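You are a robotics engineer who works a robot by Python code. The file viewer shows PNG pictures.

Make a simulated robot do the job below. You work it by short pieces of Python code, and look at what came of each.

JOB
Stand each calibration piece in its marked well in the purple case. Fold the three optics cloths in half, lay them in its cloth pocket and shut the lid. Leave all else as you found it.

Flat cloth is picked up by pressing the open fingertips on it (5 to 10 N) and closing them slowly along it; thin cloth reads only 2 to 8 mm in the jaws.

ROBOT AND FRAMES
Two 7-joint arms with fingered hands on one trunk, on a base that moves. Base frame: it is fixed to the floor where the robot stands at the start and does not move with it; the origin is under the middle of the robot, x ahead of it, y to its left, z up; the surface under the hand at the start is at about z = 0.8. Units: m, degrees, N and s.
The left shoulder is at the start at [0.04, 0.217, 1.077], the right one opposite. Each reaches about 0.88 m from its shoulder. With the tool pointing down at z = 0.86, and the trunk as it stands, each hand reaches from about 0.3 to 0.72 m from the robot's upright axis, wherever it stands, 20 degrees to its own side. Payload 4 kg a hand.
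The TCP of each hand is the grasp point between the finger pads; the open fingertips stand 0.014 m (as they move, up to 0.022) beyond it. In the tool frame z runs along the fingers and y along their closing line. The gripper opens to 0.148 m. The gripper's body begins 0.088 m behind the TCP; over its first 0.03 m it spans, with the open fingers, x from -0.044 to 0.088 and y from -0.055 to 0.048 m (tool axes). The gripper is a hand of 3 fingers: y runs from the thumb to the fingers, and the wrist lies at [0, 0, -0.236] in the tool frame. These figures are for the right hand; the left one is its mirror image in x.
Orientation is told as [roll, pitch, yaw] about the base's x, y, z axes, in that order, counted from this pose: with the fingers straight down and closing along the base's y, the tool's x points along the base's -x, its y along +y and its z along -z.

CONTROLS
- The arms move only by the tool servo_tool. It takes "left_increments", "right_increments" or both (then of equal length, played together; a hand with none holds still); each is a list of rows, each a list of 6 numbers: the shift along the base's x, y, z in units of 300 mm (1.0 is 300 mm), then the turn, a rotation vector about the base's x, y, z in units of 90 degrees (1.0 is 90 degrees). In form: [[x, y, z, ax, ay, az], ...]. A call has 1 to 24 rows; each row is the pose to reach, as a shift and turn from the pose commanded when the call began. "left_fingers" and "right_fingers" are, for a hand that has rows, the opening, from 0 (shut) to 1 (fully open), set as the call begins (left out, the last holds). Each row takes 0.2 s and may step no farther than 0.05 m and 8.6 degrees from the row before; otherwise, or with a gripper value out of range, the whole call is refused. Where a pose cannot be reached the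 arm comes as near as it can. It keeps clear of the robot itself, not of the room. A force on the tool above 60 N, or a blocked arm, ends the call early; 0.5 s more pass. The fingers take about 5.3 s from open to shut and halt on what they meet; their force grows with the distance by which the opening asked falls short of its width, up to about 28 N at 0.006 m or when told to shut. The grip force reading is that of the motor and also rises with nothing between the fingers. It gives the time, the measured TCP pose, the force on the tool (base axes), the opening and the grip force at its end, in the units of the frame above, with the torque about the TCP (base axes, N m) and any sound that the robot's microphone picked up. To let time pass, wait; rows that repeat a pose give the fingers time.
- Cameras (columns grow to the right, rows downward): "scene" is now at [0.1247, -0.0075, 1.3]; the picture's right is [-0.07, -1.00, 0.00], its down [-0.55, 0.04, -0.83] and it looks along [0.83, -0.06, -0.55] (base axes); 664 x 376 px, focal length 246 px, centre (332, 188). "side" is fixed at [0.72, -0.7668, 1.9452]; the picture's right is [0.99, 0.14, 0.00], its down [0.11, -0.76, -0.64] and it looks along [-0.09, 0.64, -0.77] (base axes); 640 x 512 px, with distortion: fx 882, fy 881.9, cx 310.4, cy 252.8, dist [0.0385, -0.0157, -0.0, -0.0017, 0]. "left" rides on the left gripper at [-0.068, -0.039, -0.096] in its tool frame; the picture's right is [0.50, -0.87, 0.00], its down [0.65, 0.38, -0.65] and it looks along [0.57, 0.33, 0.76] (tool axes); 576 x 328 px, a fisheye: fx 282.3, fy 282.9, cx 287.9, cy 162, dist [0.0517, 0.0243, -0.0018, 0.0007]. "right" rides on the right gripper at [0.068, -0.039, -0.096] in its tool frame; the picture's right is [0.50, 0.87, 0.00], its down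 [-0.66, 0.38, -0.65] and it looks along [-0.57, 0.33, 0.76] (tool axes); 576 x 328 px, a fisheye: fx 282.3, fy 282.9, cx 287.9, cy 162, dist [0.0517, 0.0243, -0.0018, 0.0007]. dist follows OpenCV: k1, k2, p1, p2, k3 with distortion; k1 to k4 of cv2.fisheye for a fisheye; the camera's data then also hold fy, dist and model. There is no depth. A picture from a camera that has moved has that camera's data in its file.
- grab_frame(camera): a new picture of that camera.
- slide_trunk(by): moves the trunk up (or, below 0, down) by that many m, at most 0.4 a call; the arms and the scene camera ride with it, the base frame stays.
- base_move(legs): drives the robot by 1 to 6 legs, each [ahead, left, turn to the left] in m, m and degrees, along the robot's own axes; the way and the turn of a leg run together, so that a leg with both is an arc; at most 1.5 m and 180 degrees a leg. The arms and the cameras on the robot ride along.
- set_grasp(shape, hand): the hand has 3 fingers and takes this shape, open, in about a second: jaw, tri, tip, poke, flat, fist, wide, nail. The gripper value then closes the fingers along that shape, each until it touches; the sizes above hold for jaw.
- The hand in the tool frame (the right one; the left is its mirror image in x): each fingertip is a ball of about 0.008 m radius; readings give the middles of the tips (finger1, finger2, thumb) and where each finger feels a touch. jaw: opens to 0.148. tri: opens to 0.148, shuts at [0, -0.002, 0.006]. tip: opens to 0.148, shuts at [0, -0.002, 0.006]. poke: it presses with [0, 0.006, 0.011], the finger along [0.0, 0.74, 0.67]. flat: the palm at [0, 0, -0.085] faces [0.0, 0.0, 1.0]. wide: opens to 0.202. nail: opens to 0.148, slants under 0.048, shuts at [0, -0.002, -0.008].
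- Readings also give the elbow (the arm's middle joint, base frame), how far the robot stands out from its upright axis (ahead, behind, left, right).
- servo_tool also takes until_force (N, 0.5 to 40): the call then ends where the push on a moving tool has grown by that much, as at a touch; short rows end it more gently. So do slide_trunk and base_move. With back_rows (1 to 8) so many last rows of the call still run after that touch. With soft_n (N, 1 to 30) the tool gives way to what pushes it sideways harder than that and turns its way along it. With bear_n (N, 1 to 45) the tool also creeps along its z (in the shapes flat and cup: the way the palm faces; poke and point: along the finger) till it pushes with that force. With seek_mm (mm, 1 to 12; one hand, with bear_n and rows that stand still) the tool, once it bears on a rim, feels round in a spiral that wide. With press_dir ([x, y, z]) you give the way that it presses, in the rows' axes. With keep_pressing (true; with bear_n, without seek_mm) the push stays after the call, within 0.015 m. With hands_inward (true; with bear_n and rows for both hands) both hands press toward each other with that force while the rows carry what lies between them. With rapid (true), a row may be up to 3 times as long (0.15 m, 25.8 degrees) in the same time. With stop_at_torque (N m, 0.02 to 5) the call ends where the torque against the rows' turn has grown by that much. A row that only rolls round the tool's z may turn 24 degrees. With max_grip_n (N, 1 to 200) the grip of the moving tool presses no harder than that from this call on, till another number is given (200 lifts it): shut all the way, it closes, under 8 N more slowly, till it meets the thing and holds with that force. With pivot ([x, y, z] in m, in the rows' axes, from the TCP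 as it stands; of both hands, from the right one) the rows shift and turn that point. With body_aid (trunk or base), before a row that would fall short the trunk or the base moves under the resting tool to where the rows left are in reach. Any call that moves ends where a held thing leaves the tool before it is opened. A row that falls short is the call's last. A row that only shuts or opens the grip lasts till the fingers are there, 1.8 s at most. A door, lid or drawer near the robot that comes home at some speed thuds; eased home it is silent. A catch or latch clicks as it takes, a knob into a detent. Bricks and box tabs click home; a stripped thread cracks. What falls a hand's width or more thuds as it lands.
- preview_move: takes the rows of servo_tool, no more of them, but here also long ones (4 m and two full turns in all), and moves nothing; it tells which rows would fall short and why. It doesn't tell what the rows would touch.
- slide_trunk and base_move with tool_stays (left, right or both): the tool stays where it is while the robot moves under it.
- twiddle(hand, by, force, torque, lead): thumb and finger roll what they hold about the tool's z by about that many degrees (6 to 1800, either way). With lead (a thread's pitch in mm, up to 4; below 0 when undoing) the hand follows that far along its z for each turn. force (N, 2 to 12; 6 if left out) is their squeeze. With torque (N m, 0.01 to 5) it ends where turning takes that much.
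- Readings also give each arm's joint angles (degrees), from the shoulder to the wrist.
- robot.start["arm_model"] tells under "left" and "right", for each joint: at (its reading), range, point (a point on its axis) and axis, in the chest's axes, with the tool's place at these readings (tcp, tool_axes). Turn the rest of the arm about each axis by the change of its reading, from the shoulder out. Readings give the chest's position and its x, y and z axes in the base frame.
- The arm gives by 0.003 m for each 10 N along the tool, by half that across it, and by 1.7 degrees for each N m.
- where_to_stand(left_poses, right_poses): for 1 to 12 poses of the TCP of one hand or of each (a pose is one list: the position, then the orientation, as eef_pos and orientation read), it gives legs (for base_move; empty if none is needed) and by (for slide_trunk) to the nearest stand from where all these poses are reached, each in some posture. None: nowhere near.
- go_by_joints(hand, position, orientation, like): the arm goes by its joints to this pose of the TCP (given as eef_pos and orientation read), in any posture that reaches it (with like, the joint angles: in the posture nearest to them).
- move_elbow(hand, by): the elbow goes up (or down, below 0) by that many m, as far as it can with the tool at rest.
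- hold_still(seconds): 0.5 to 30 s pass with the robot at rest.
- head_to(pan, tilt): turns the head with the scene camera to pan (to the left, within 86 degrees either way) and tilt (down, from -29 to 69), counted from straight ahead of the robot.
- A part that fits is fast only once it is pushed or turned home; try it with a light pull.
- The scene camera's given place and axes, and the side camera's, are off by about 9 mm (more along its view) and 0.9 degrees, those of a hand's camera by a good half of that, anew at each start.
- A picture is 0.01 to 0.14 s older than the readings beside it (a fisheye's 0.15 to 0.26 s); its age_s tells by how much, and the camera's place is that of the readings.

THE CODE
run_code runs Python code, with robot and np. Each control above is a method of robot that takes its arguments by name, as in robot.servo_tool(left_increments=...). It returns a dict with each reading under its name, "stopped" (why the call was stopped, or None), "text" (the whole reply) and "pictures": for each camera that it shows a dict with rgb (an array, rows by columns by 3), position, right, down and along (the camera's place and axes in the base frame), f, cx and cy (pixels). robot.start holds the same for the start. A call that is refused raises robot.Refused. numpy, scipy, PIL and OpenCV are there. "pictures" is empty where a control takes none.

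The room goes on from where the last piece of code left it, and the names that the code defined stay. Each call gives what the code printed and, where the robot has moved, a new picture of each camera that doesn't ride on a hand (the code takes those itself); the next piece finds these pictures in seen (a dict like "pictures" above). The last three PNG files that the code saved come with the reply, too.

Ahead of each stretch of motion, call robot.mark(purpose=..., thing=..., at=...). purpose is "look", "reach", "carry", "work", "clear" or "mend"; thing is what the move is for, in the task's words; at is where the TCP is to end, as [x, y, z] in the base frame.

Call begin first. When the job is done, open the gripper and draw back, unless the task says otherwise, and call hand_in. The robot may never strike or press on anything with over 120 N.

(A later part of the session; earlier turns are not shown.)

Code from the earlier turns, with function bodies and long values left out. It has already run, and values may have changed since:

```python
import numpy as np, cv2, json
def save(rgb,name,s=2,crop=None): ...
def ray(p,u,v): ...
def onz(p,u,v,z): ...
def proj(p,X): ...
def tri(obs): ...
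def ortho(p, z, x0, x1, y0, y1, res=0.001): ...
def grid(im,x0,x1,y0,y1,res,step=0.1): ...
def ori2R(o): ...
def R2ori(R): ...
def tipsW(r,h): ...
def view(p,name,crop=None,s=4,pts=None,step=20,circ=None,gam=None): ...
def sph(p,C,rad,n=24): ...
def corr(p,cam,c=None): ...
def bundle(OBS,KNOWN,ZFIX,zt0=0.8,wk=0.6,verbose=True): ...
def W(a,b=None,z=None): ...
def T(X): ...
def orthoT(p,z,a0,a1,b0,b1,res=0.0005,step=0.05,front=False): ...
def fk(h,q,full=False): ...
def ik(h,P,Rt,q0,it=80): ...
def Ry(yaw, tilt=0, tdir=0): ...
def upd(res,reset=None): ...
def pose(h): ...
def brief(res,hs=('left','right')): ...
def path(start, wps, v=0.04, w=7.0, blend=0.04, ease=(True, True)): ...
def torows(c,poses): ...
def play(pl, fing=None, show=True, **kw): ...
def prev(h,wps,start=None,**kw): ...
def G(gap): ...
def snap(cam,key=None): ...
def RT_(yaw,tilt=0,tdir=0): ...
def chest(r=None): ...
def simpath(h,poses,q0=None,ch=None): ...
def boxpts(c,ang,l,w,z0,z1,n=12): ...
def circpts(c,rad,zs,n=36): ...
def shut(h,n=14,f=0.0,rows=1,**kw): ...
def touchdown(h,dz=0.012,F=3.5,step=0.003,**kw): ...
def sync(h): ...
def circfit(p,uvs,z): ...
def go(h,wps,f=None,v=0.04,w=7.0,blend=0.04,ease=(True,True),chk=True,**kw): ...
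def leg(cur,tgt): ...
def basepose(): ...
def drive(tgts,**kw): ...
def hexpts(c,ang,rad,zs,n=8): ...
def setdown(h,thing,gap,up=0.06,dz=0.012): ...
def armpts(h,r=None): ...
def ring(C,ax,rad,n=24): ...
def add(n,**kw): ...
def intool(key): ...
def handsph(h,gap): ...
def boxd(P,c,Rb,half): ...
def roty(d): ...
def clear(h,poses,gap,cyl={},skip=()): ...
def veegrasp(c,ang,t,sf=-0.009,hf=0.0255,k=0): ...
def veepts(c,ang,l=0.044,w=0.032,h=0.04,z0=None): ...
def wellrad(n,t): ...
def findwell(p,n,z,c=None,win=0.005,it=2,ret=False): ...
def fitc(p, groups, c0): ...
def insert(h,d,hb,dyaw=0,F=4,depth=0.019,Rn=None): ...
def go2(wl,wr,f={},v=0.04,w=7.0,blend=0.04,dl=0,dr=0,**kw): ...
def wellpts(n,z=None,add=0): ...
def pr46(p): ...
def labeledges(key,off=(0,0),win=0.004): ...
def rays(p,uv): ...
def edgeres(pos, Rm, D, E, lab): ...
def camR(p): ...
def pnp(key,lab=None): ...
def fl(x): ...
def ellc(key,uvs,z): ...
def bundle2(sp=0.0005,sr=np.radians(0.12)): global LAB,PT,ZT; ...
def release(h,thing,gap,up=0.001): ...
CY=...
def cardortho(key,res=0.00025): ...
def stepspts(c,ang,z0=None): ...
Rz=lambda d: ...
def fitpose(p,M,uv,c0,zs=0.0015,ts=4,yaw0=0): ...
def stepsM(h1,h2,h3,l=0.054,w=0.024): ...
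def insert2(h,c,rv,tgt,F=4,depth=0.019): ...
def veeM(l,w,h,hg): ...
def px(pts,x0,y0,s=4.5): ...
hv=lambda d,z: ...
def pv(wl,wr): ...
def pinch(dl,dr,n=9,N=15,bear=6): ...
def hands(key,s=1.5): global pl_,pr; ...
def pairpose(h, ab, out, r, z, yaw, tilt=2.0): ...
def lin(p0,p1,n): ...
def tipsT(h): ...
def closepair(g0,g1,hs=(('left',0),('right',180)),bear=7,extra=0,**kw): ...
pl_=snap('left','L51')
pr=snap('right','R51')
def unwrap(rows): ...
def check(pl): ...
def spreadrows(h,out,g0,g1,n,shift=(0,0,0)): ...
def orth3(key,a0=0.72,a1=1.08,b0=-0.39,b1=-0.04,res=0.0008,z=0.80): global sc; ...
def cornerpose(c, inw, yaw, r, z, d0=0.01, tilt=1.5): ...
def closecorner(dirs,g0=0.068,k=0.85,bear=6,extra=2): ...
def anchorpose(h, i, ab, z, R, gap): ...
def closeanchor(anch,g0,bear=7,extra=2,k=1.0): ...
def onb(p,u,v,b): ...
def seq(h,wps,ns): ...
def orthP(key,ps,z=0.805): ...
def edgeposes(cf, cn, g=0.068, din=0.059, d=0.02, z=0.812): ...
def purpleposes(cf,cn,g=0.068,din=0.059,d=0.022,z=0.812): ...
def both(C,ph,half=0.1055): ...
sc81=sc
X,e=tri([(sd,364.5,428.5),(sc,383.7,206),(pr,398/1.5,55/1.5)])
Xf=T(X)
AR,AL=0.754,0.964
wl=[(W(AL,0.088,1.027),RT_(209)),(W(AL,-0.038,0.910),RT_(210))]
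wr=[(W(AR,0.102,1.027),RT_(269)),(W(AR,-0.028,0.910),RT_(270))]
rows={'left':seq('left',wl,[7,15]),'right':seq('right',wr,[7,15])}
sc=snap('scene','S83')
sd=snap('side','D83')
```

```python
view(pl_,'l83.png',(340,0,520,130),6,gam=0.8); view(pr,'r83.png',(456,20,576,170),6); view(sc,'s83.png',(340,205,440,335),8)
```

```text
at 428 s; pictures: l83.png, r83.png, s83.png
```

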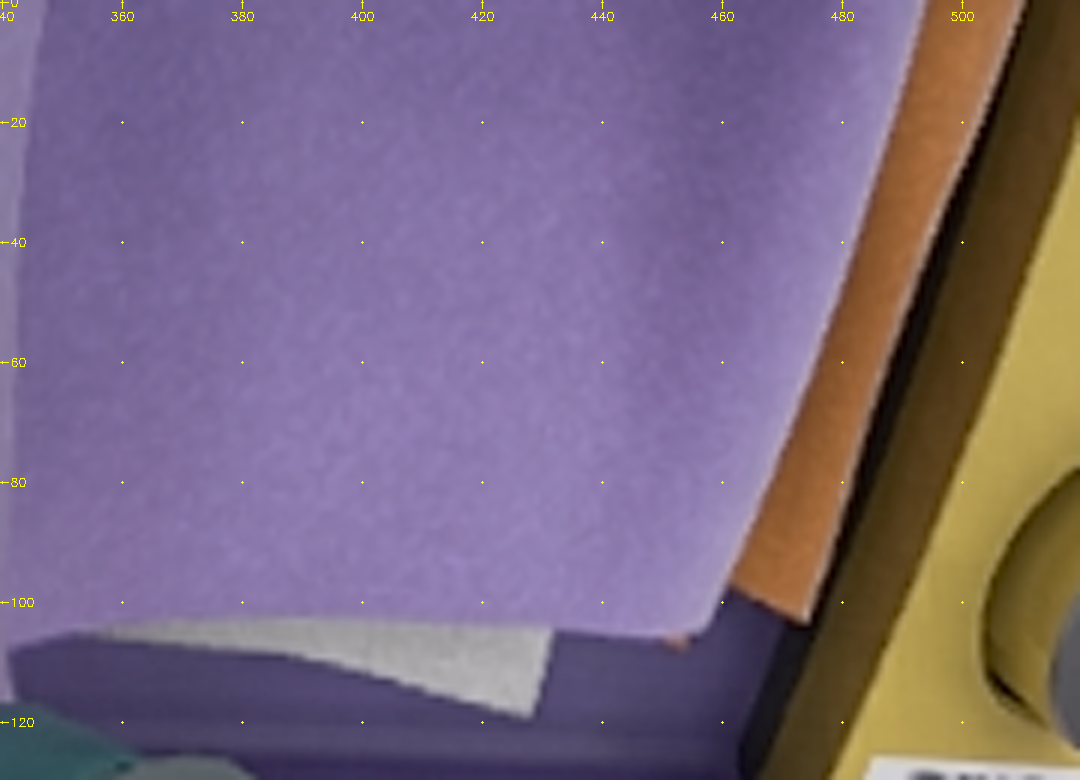

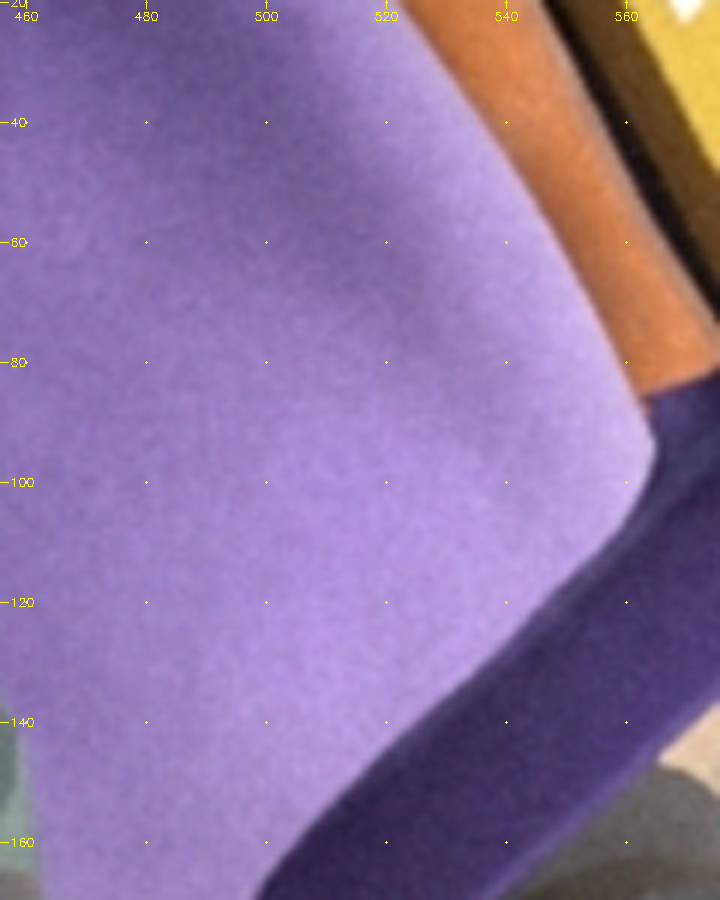

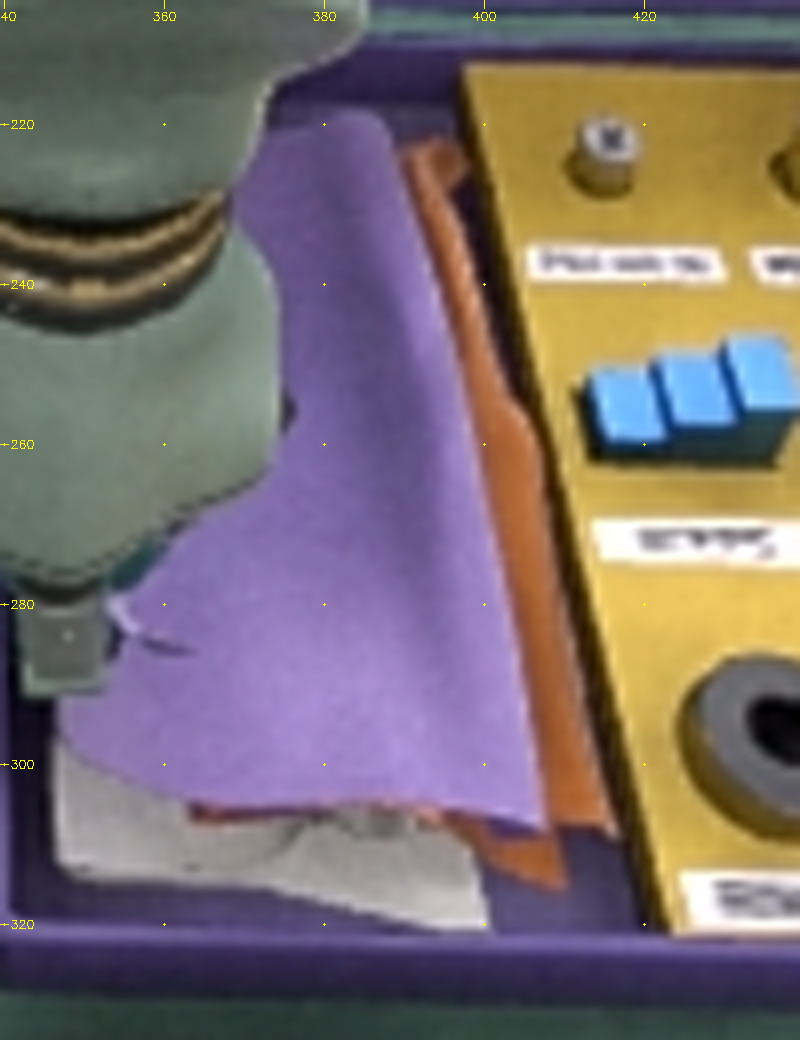

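```python
robot.mark(purpose='mend',thing='purple optics cloth',at=list(W(AR,0.122,1.046)))
res=go2([(W(AL,0.03,1.00),RT_(210)),(W(AL,0.085,1.05),RT_(210)),(W(AL,0.108,1.046),RT_(210))],[(W(AR,0.04,1.00),RT_(270)),(W(AR,0.097,1.05),RT_(270)),(W(AR,0.122,1.046),RT_(270))],{},v=0.014,blend=0.02)
hands('84'); sc=snap('scene','S84'); sd=snap('side','D84'); view(sc,'s84.png',(320,170,460,340),6); view(sd,'d84.png',(320,300,520,512),4)
```

```text
rows 17 least hand distance 0.210
t 432.5 stopped: None base [1.2224, -0.4998, 160.1] chest z 1.1557
  left T [0.964  0.1088 1.0457] ori [-0.1, -0.3, -169.4] F [-0.3, -0.5, -0.3] M [0.1, -0.05, 0.01] gap 0.0147 grip 28.2
    q [127.6, -14.6, -106.2, 87.4, -74.2, 82.8, 5.7] elbow T [ 0.9977 -0.1602  1.361 ] tips [[-0.0035, -0.008, 0.0047], [0.0048, -0.0062, 0.006], [0.0, -0.0211, 0.0016]]
  right T [0.7532 0.1218 1.0465] ori [-0.2, 0.2, -109.8] F [-0.1, -0.4, 0.1] M [0.08, -0.01, 0.01] gap 0.001 grip 28.4
    q [114.5, 28.8, -108.9, 80.0, -102.1, 106.1, 13.9] elbow T [0.9691 0.3039 1.286 ] tips [[0.0122, 0.0071, -0.0007], [-0.0012, 0.0081, 0.0059], [-0.0001, -0.002, 0.0062]]
  > left joints allow a turn about the tool's z of: [170.0, -80.0]
  > right joints allow a turn about the tool's z of: [160.0, -180.0]
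at 433 s; pictures: scene, side, h84.png, s84.png, d84.png
```

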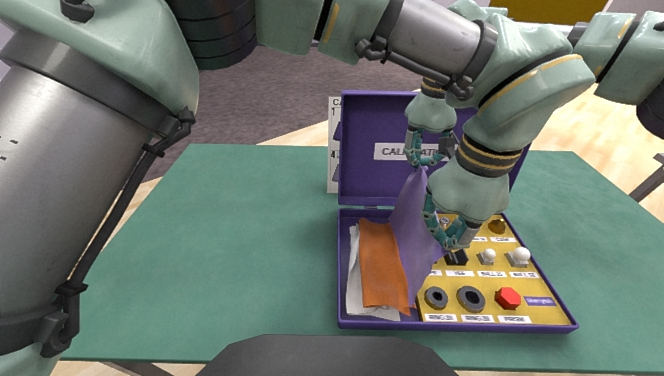

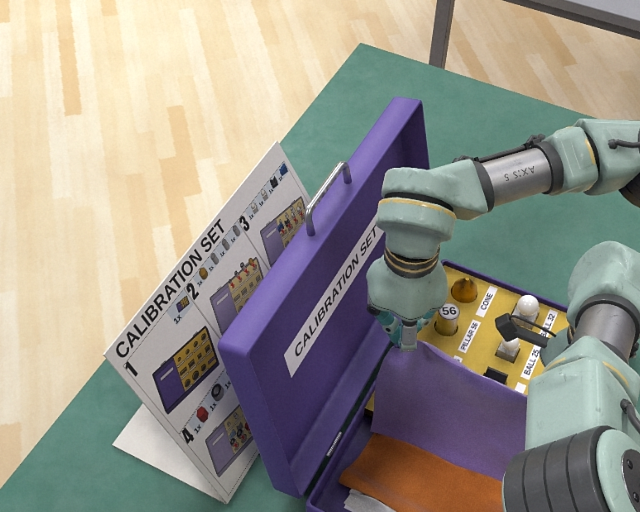

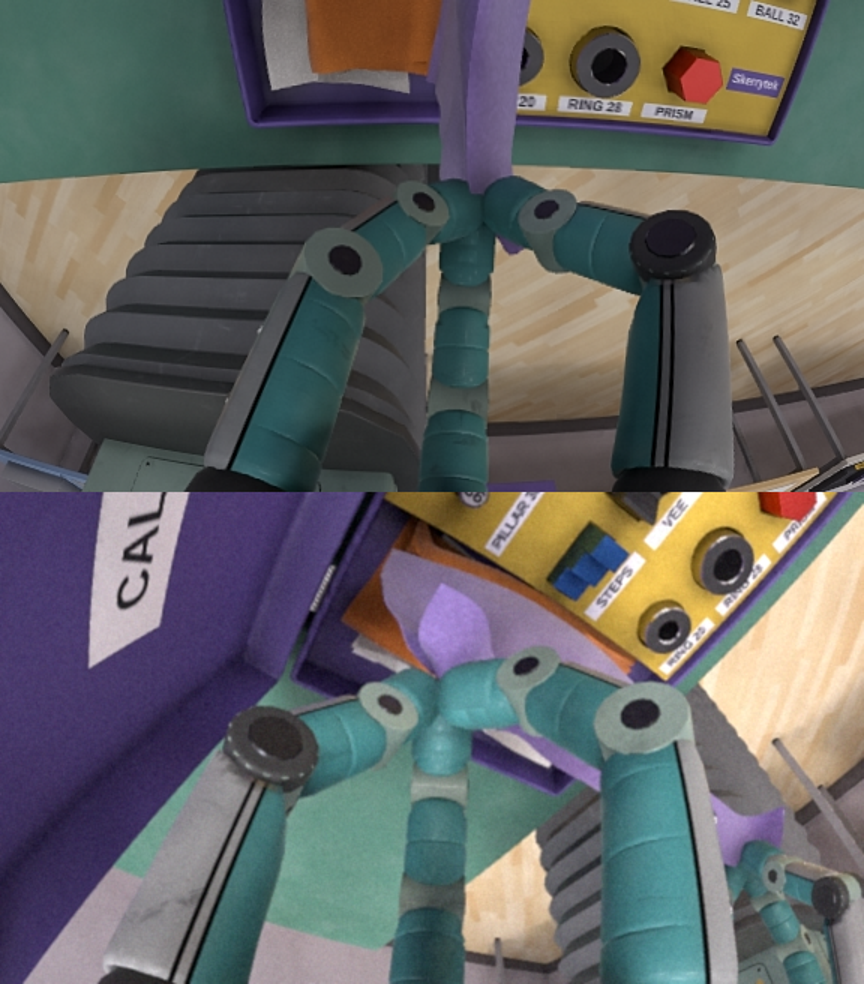

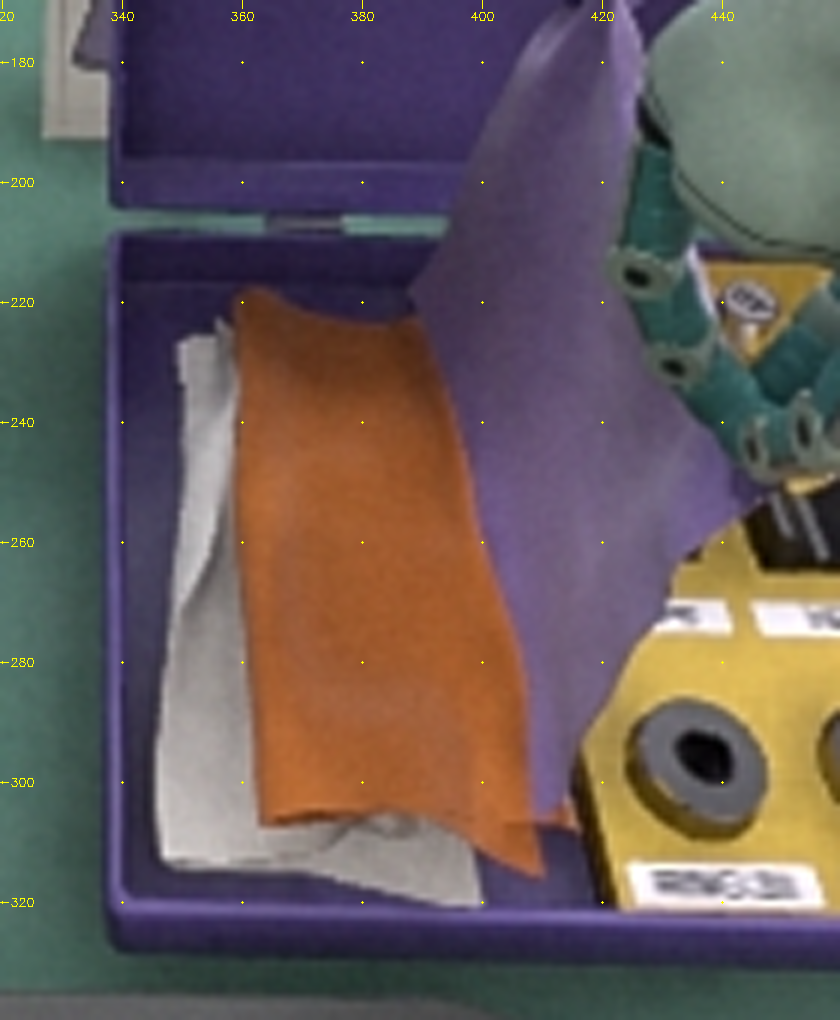

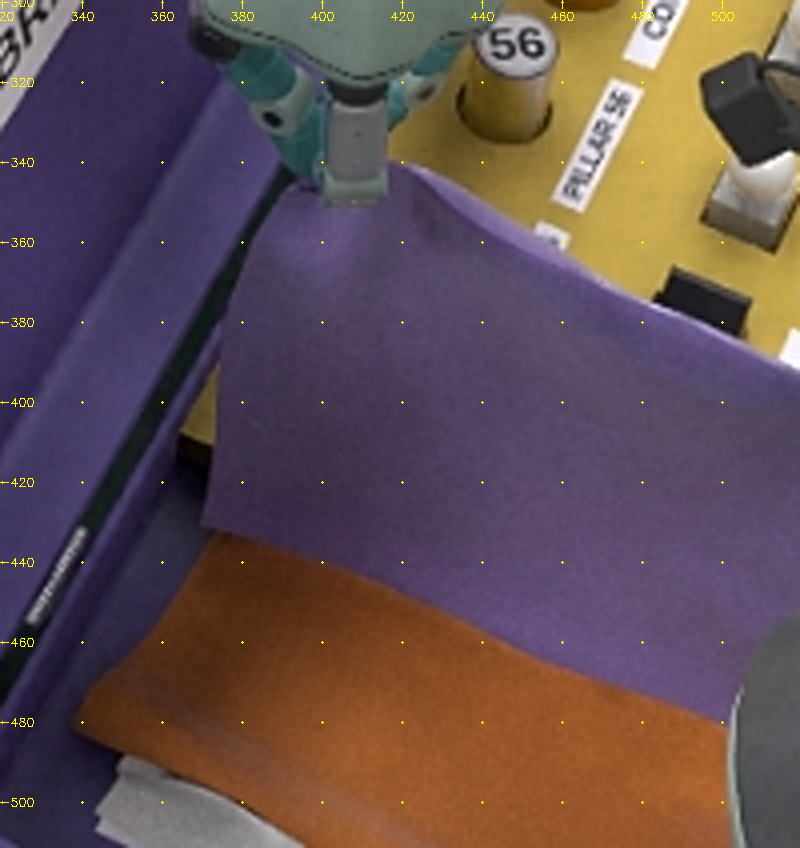

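```python
X,e=tri([(sd,370,430.5),(sc,388,217),(pr,393/1.5,57/1.5)]); print('far',T(X),np.round(e,4))
X,e=tri([(sc,408,307),(pl_,426/1.5,80/1.5)]); print('near',T(X),np.round(e,4))
view(pl_,'l84.png',(230,0,370,130),6,gam=0.8)
```

```text
far [0.7382 0.0959 0.8321] [0.0011 0.0029 0.0029]
near [0.9842 0.0995 0.8341] [0.0019 0.0019]
at 433 s; pictures: l84.png
```

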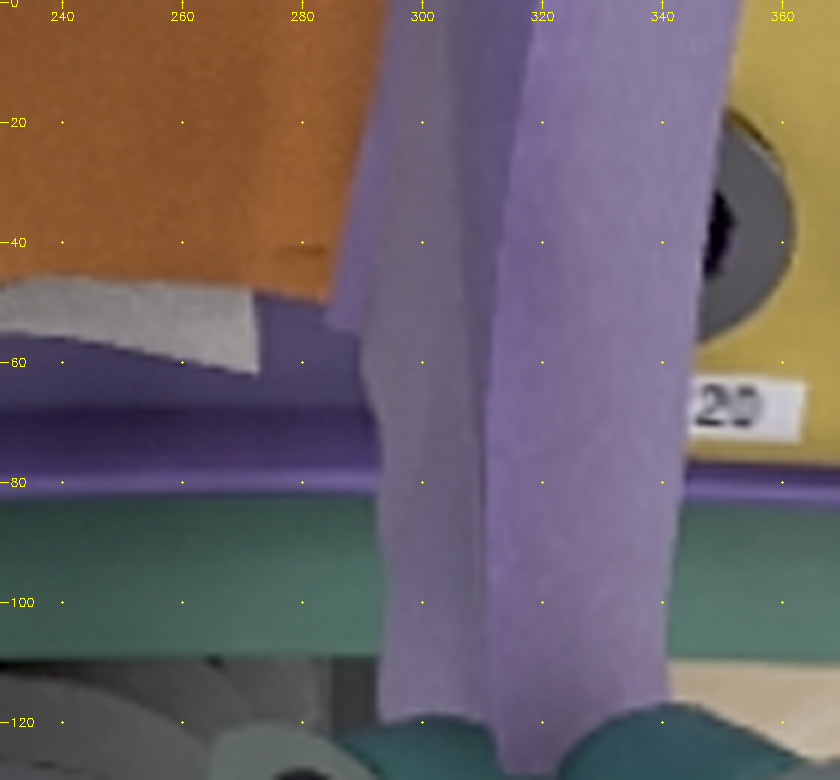

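```python
robot.mark(purpose='work',thing='purple optics cloth',at=list(W(AR,0.062,0.995)))
sync('left'); sync('right')
pts=[(0.119,1.028),(0.083,1.016),(0.062,0.995)]
wr=[(W(AR,b,z),RT_(270)) for b,z in pts]; wl=[(W(AL,b-0.012,z-0.002),RT_(210)) for b,z in pts]
rows={'left':seq('left',wl,[4,7,4]),'right':seq('right',wr,[4,7,4])}
check(rows); res=play(rows)
hands('85'); sc=snap('scene','S85'); sd=snap('side','D85'); view(sc,'s85.png',(320,170,460,340),6); view(pl_,'l85.png',(280,0,460,130),6,gam=0.8)
```

```text
t 435.9 stopped: None base [1.2224, -0.4998, 160.1] chest z 1.1557
  left T [0.9638 0.0495 0.9932] ori [0.2, 0.2, -169.4] F [-0.1, -0.1, 0.7] M [0.05, 0.0, 0.02] gap 0.0147 grip 27.7
    q [123.6, -7.3, -110.5, 101.8, -79.0, 73.5, 14.6] elbow T [ 0.9726 -0.2062  1.346 ] tips [[-0.0035, -0.008, 0.0047], [0.0048, -0.0062, 0.006], [0.0, -0.0211, 0.0016]]
  right T [0.7537 0.0617 0.9951] ori [0.4, 0.2, -109.3] F [0.1, -0.3, 0.4] M [0.05, 0.03, 0.01] gap 0.001 grip 28.1
    q [108.1, 22.8, -106.9, 80.5, -103.2, 101.1, 22.7] elbow T [0.9439 0.2674 1.256 ] tips [[0.0122, 0.0071, -0.0007], [-0.0012, 0.0081, 0.0059], [-0.0001, -0.002, 0.0062]]
  > left joints allow a turn about the tool's z of: [180.0, -170.0]
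  > right joints allow a turn about the tool's z of: [180.0, -190.0]
at 436 s; pictures: scene, side, h85.png, s85.png, l85.png
```

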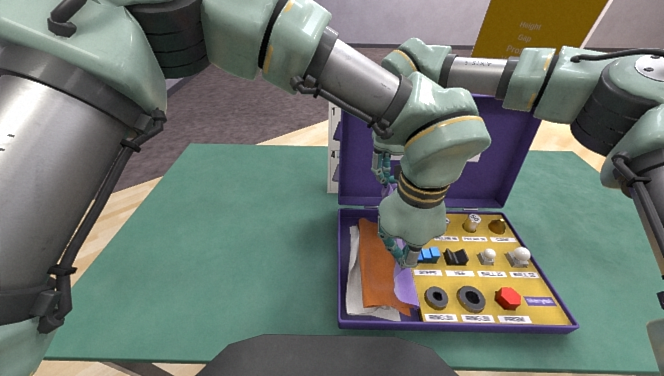

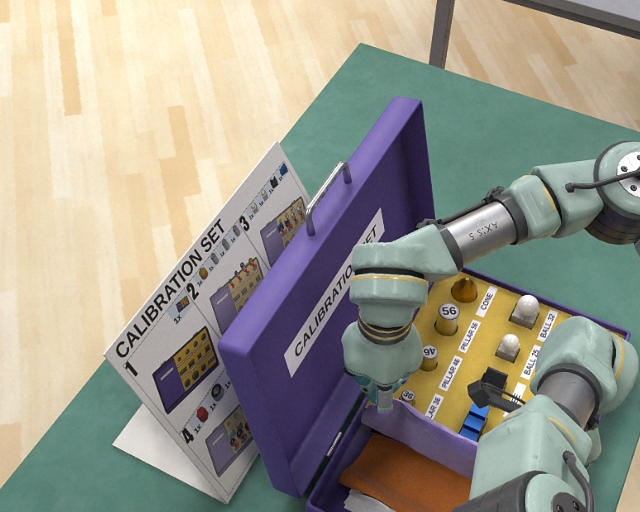

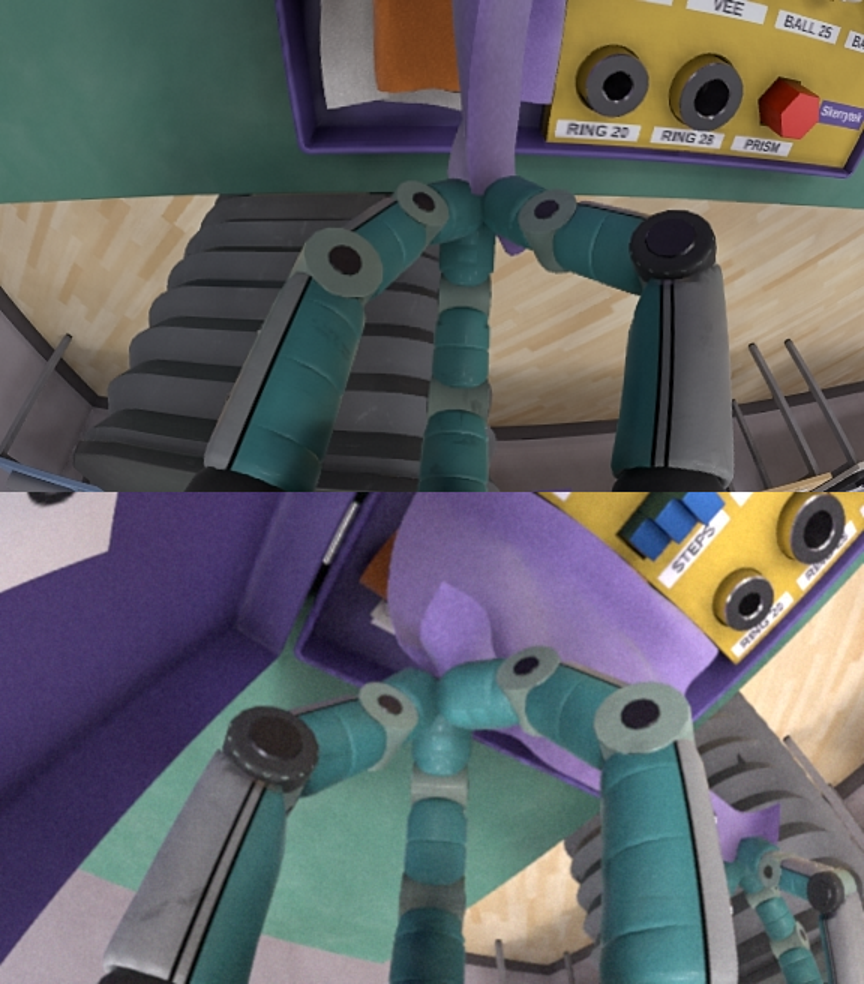

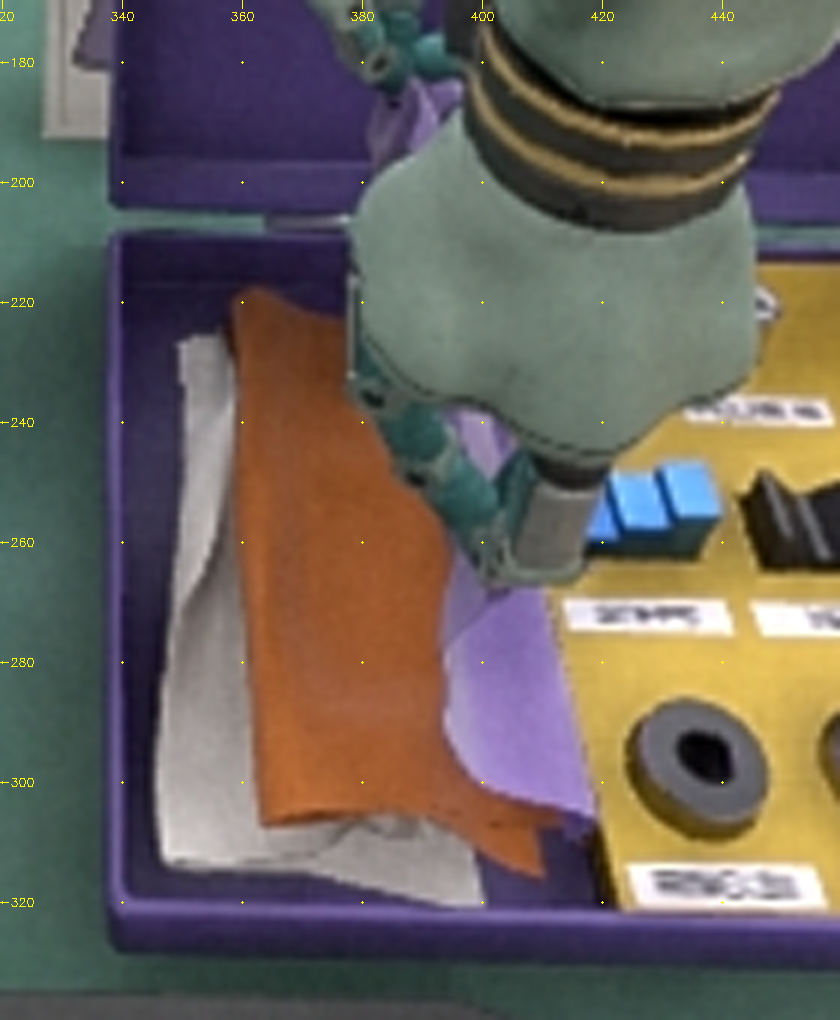

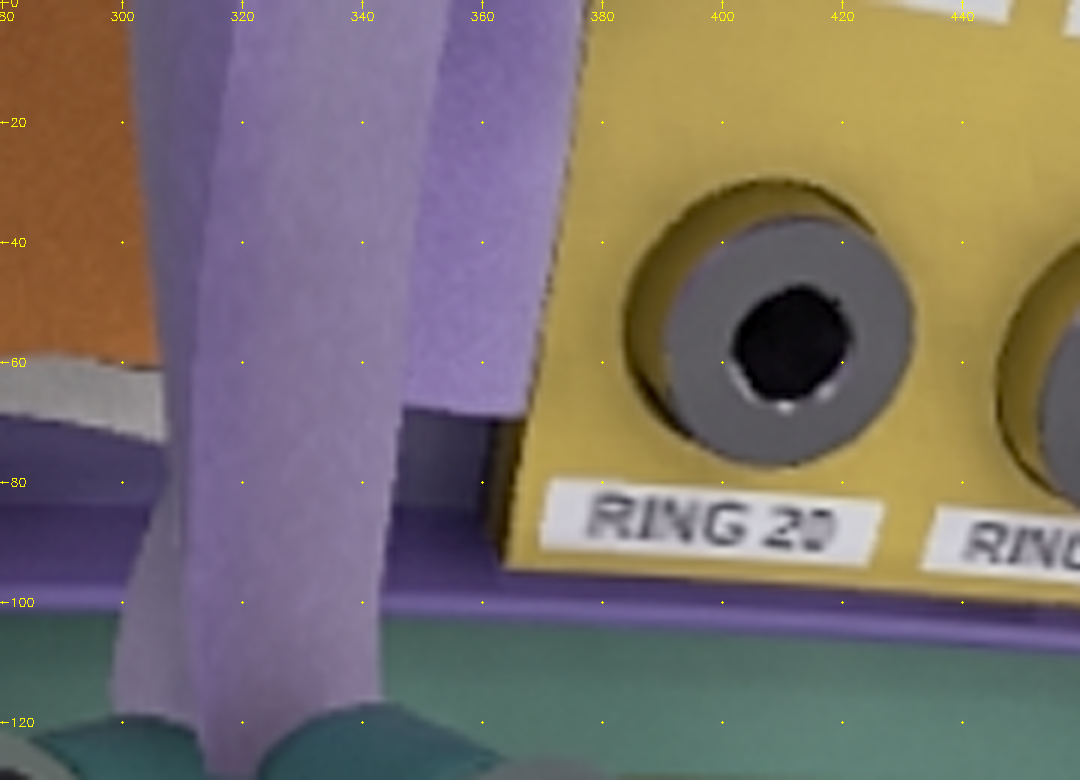

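```python
robot.mark(purpose='mend',thing='purple optics cloth',at=list(W(AR,0.008,0.998)))
sync('left'); sync('right')
pts=[(0.008,0.998)]
wr=[(W(AR,b,z),RT_(270)) for b,z in pts]; wl=[(W(AL,b-0.012,z-0.002),RT_(210)) for b,z in pts]
rows={'left':seq('left',wl,[8]),'right':seq('right',wr,[8])}
check(rows); res=play(rows)
hands('86'); sc=snap('scene','S86'); sd=snap('side','D86'); view(sc,'s86.png',(320,170,460,340),6); view(pl_,'l86.png',(300,0,480,130),6,gam=0.8)
```

```text
t 438.4 stopped: None base [1.2224, -0.4998, 160.1] chest z 1.1553
  left T [ 0.9646 -0.0046  0.996 ] ori [0.0, -0.2, -169.4] F [0.1, -0.3, 0.0] M [0.1, 0.05, 0.02] gap 0.0147 grip 27.7
    q [125.9, 0.1, -112.8, 111.2, -79.9, 70.5, 16.2] elbow T [ 0.9748 -0.2542  1.361 ] tips [[-0.0035, -0.008, 0.0047], [0.0048, -0.0062, 0.006], [0.0, -0.0211, 0.0016]]
  right T [0.7544 0.008  0.9979] ori [-0.1, -0.4, -109.3] F [0.0, 0.1, -0.1] M [-0.02, 0.01, -0.02] gap 0.001 grip 27.8
    q [107.3, 16.5, -105.1, 77.4, -102.8, 100.9, 26.4] elbow T [0.9323 0.2283 1.256 ] tips [[0.0122, 0.0071, -0.0007], [-0.0012, 0.0081, 0.0059], [-0.0001, -0.002, 0.0062]]
  > left joints allow a turn about the tool's z of: [180.0, -180.0]
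  > right joints allow a turn about the tool's z of: [150.0, -190.0]
at 438 s; pictures: scene, side, h86.png, s86.png, l86.png
```

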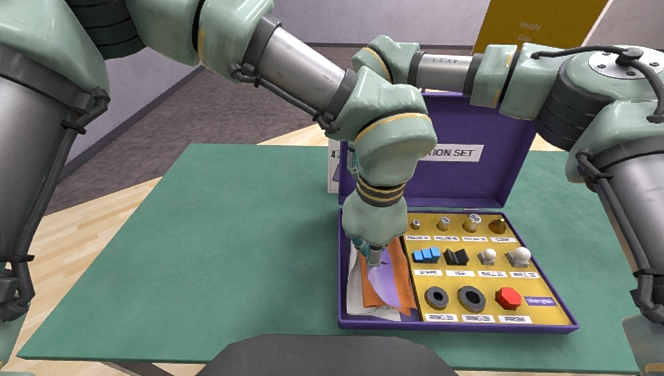

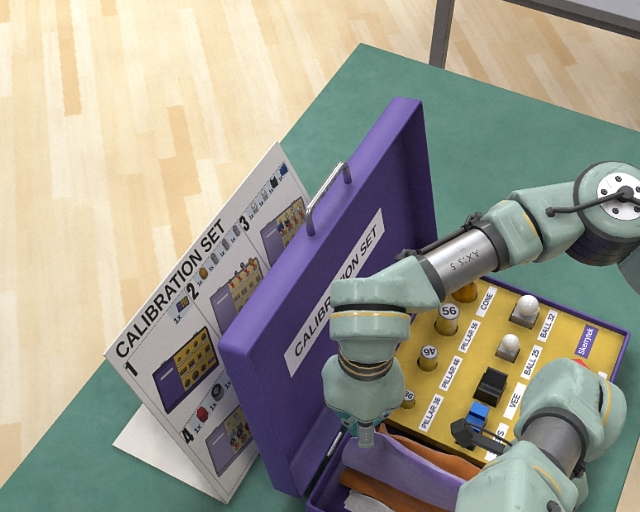

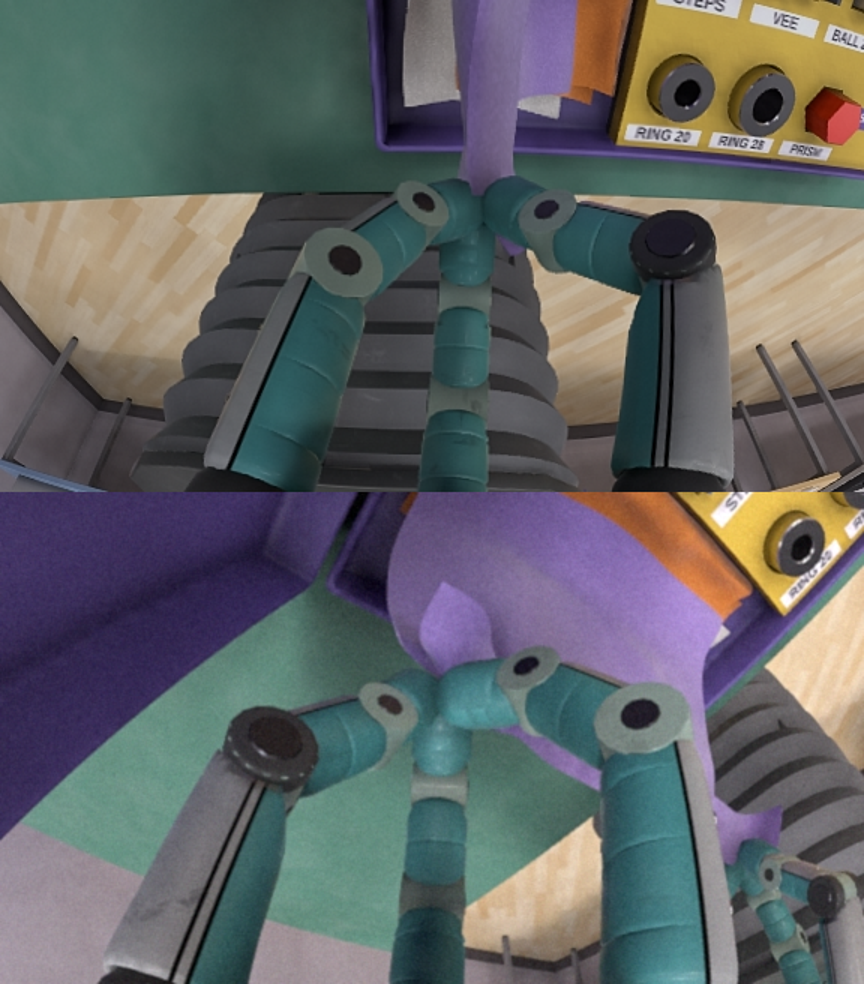

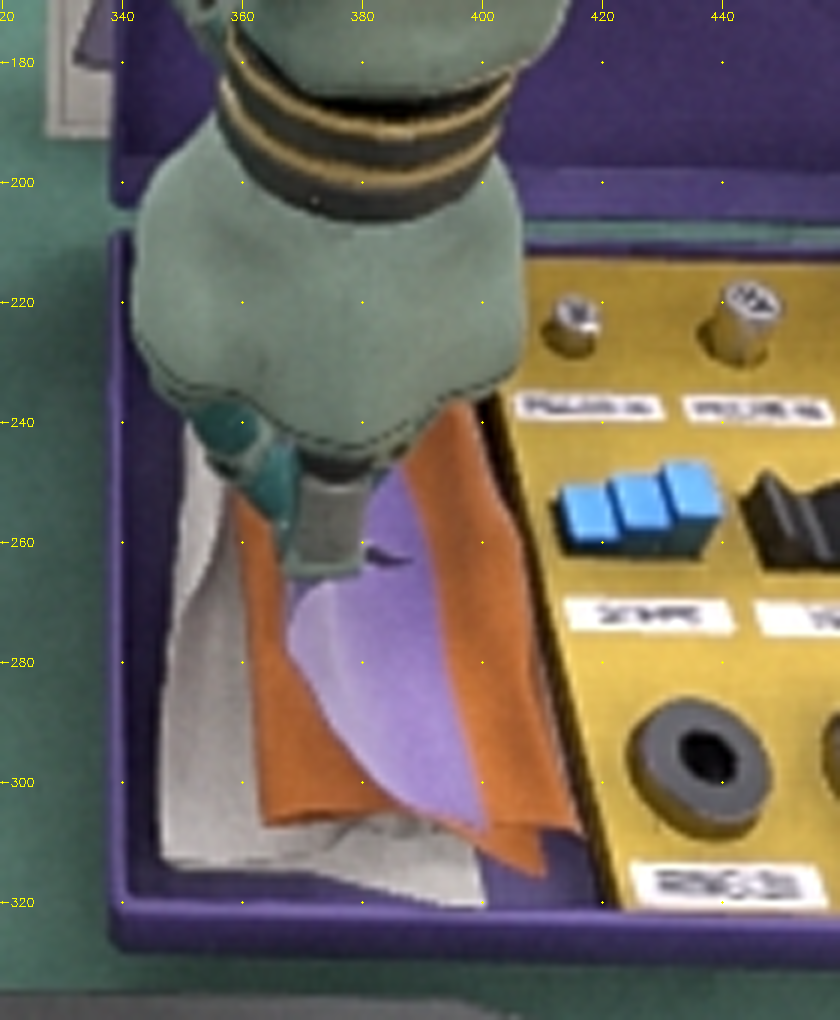

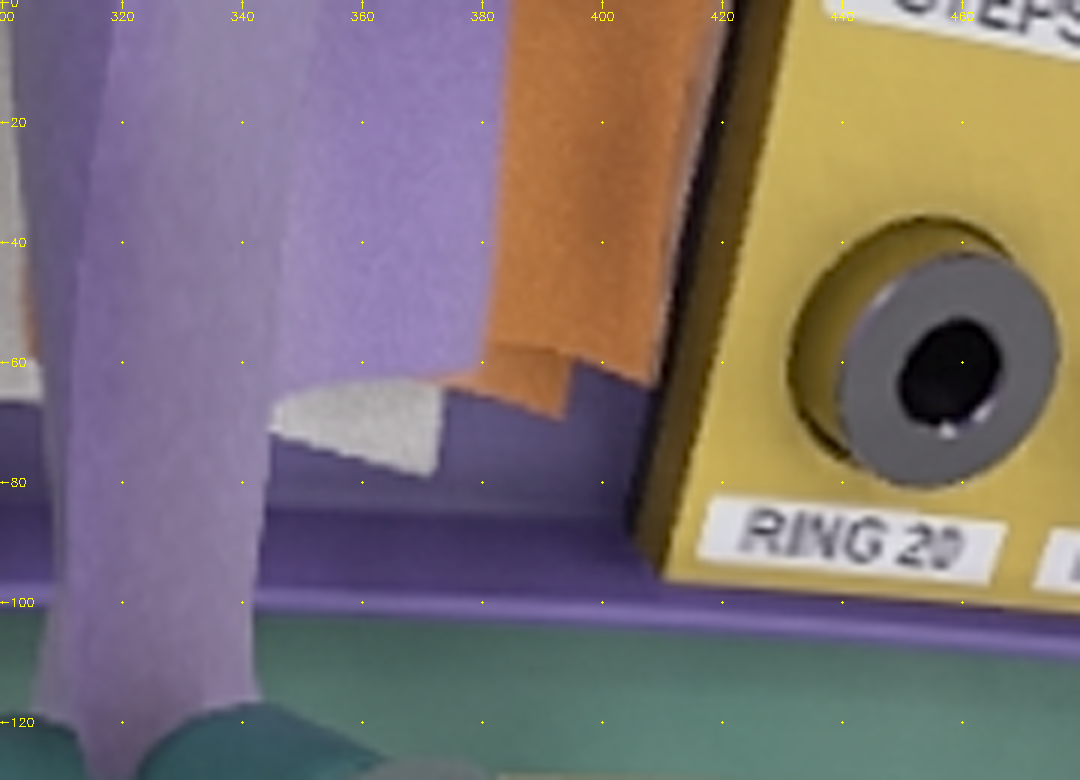

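```python
X,e=tri([(sc,400.5,307.5),(pl_,379.5,62),(pr,720/1.5,(620-492)/1.5)]); print('near',T(X),np.round(e,4),'from pinch',np.linalg.norm(T(X)-(T(pose('left')[0])+[-0.008,0.012,-0.005])))
orthP('86',[sc,sd,pl_,pr],0.816)
view(pr,'r86.png',(380,0,540,130),6); view(sd,'d86.png',(320,400,520,512),5)
```

```text
near [0.9787 0.0873 0.8164] [0.0017 0.0027 0.0017] from pinch 0.19330487122111586
at 438 s; pictures: o86.png, r86.png, d86.png
```

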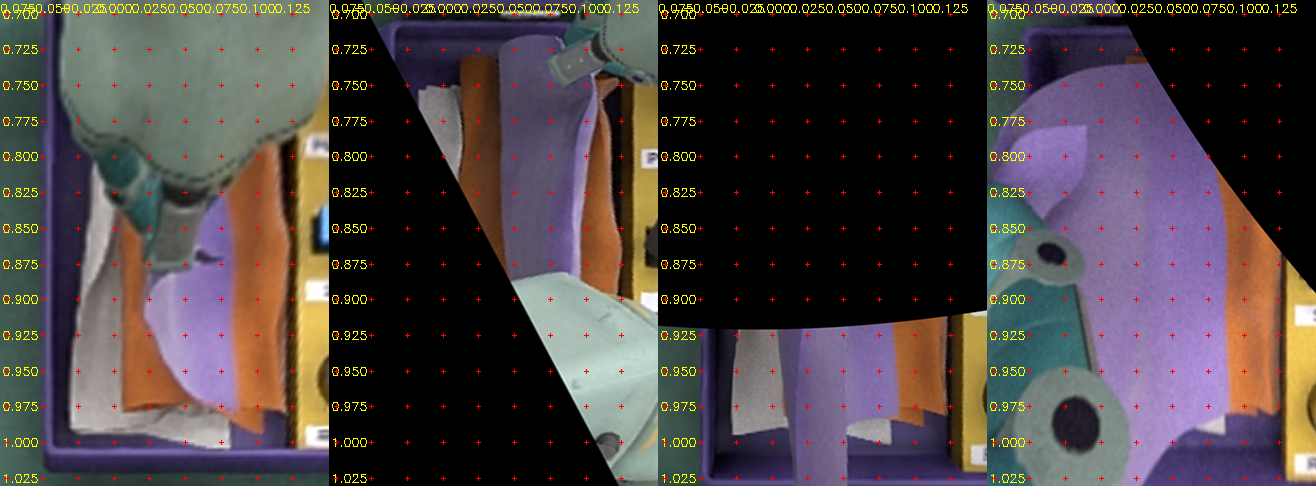

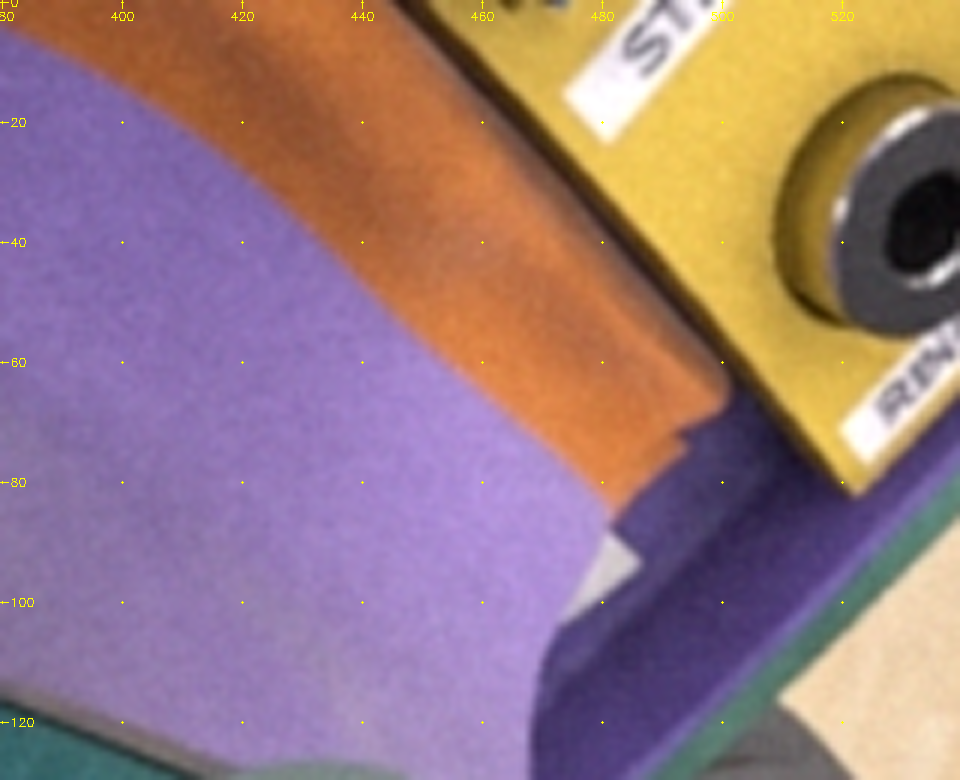

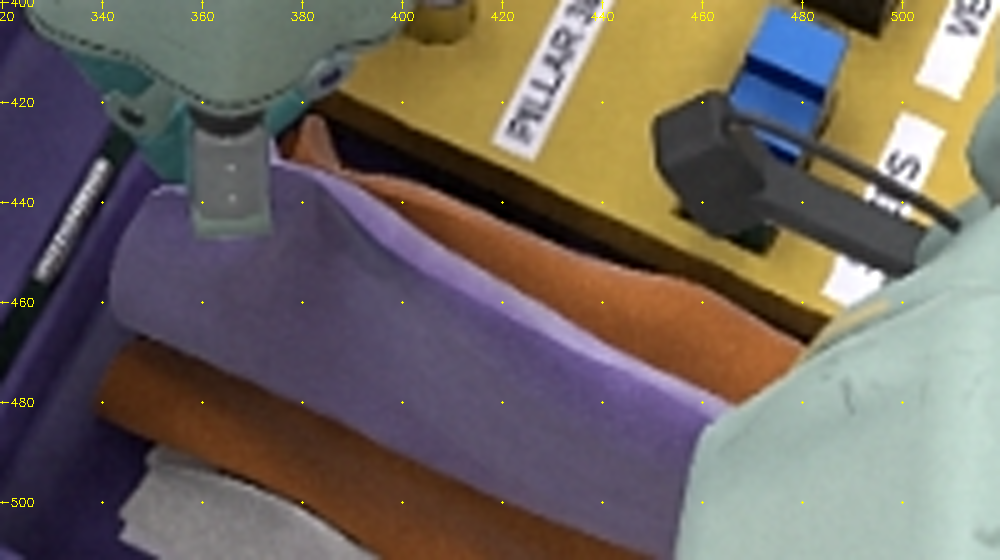

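```python
robot.mark(purpose='work',thing='purple optics cloth',at=list(W(AR,-0.038,0.912)))
sync('left'); sync('right')
pts=[(-0.022,0.955),(-0.038,0.912)]
wr=[(W(AR,b,z),RT_(270)) for b,z in pts]; wl=[(W(AL,b-0.010,z-0.001),RT_(210)) for b,z in pts]
rows={'left':seq('left',wl,[6,5]),'right':seq('right',wr,[6,5])}
print(clear('right',rows['right'],0.01,CY))
check(rows); res=play(rows)
hands('87'); sc=snap('scene','S87'); sd=snap('side','D87'); orthP('87',[sc,sd,pl_,pr],0.816); view(sc,'s87.png',(335,205,435,335),7)
```

```text
{'lid': (0.0131, 34), 'card': (0.1459, 34), 'case': (0.0645, 0), 'table': (0.1, 0), 'ring28': (0.2811, 8), 'p36': (0.1668, 5), 'p46': (0.2272, 8), 'prism': (0.3394, 8), 'p56': (0.2825, 47), 'cone': (0.3465, 47), 'ring20': (0.2353, 8), 'ball25': (0.3011, 8), 'stepsT': (0.1896, 8), 'vee': (0.2353, 8), 'ball32': (0.3594, 8), 'ball32c': (0.3667, 8)}
t 441.8 stopped: None base [1.2224, -0.4998, 160.1] chest z 1.1553
  left T [ 0.9638 -0.0477  0.9111] ori [0.0, -0.2, -169.4] F [-0.2, -0.8, 0.9] M [0.16, -0.02, 0.03] gap 0.0147 grip 27.7
    q [118.4, 2.4, -121.9, 119.0, -92.2, 60.6, 27.4] elbow T [ 0.9475 -0.2702  1.3159] tips [[-0.0035, -0.008, 0.0047], [0.0048, -0.0062, 0.006], [0.0, -0.0211, 0.0016]]
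  right T [ 0.7536 -0.0373  0.9113] ori [0.0, 0.1, -109.8] F [-0.2, -0.9, 0.0] M [0.14, -0.03, -0.01] gap 0.001 grip 27.6
    q [98.2, 10.2, -105.9, 74.1, -106.5, 93.9, 33.9] elbow T [0.9147 0.1881 1.2   ] tips [[0.0122, 0.0071, -0.0007], [-0.0012, 0.0081, 0.0059], [-0.0001, -0.002, 0.0062]]
  > left joints allow a turn about the tool's z of: [190.0, -150.0]
  > right joints allow a turn about the tool's z of: [160.0, -200.0]
at 442 s; pictures: scene, side, h87.png, o87.png, s87.png
```

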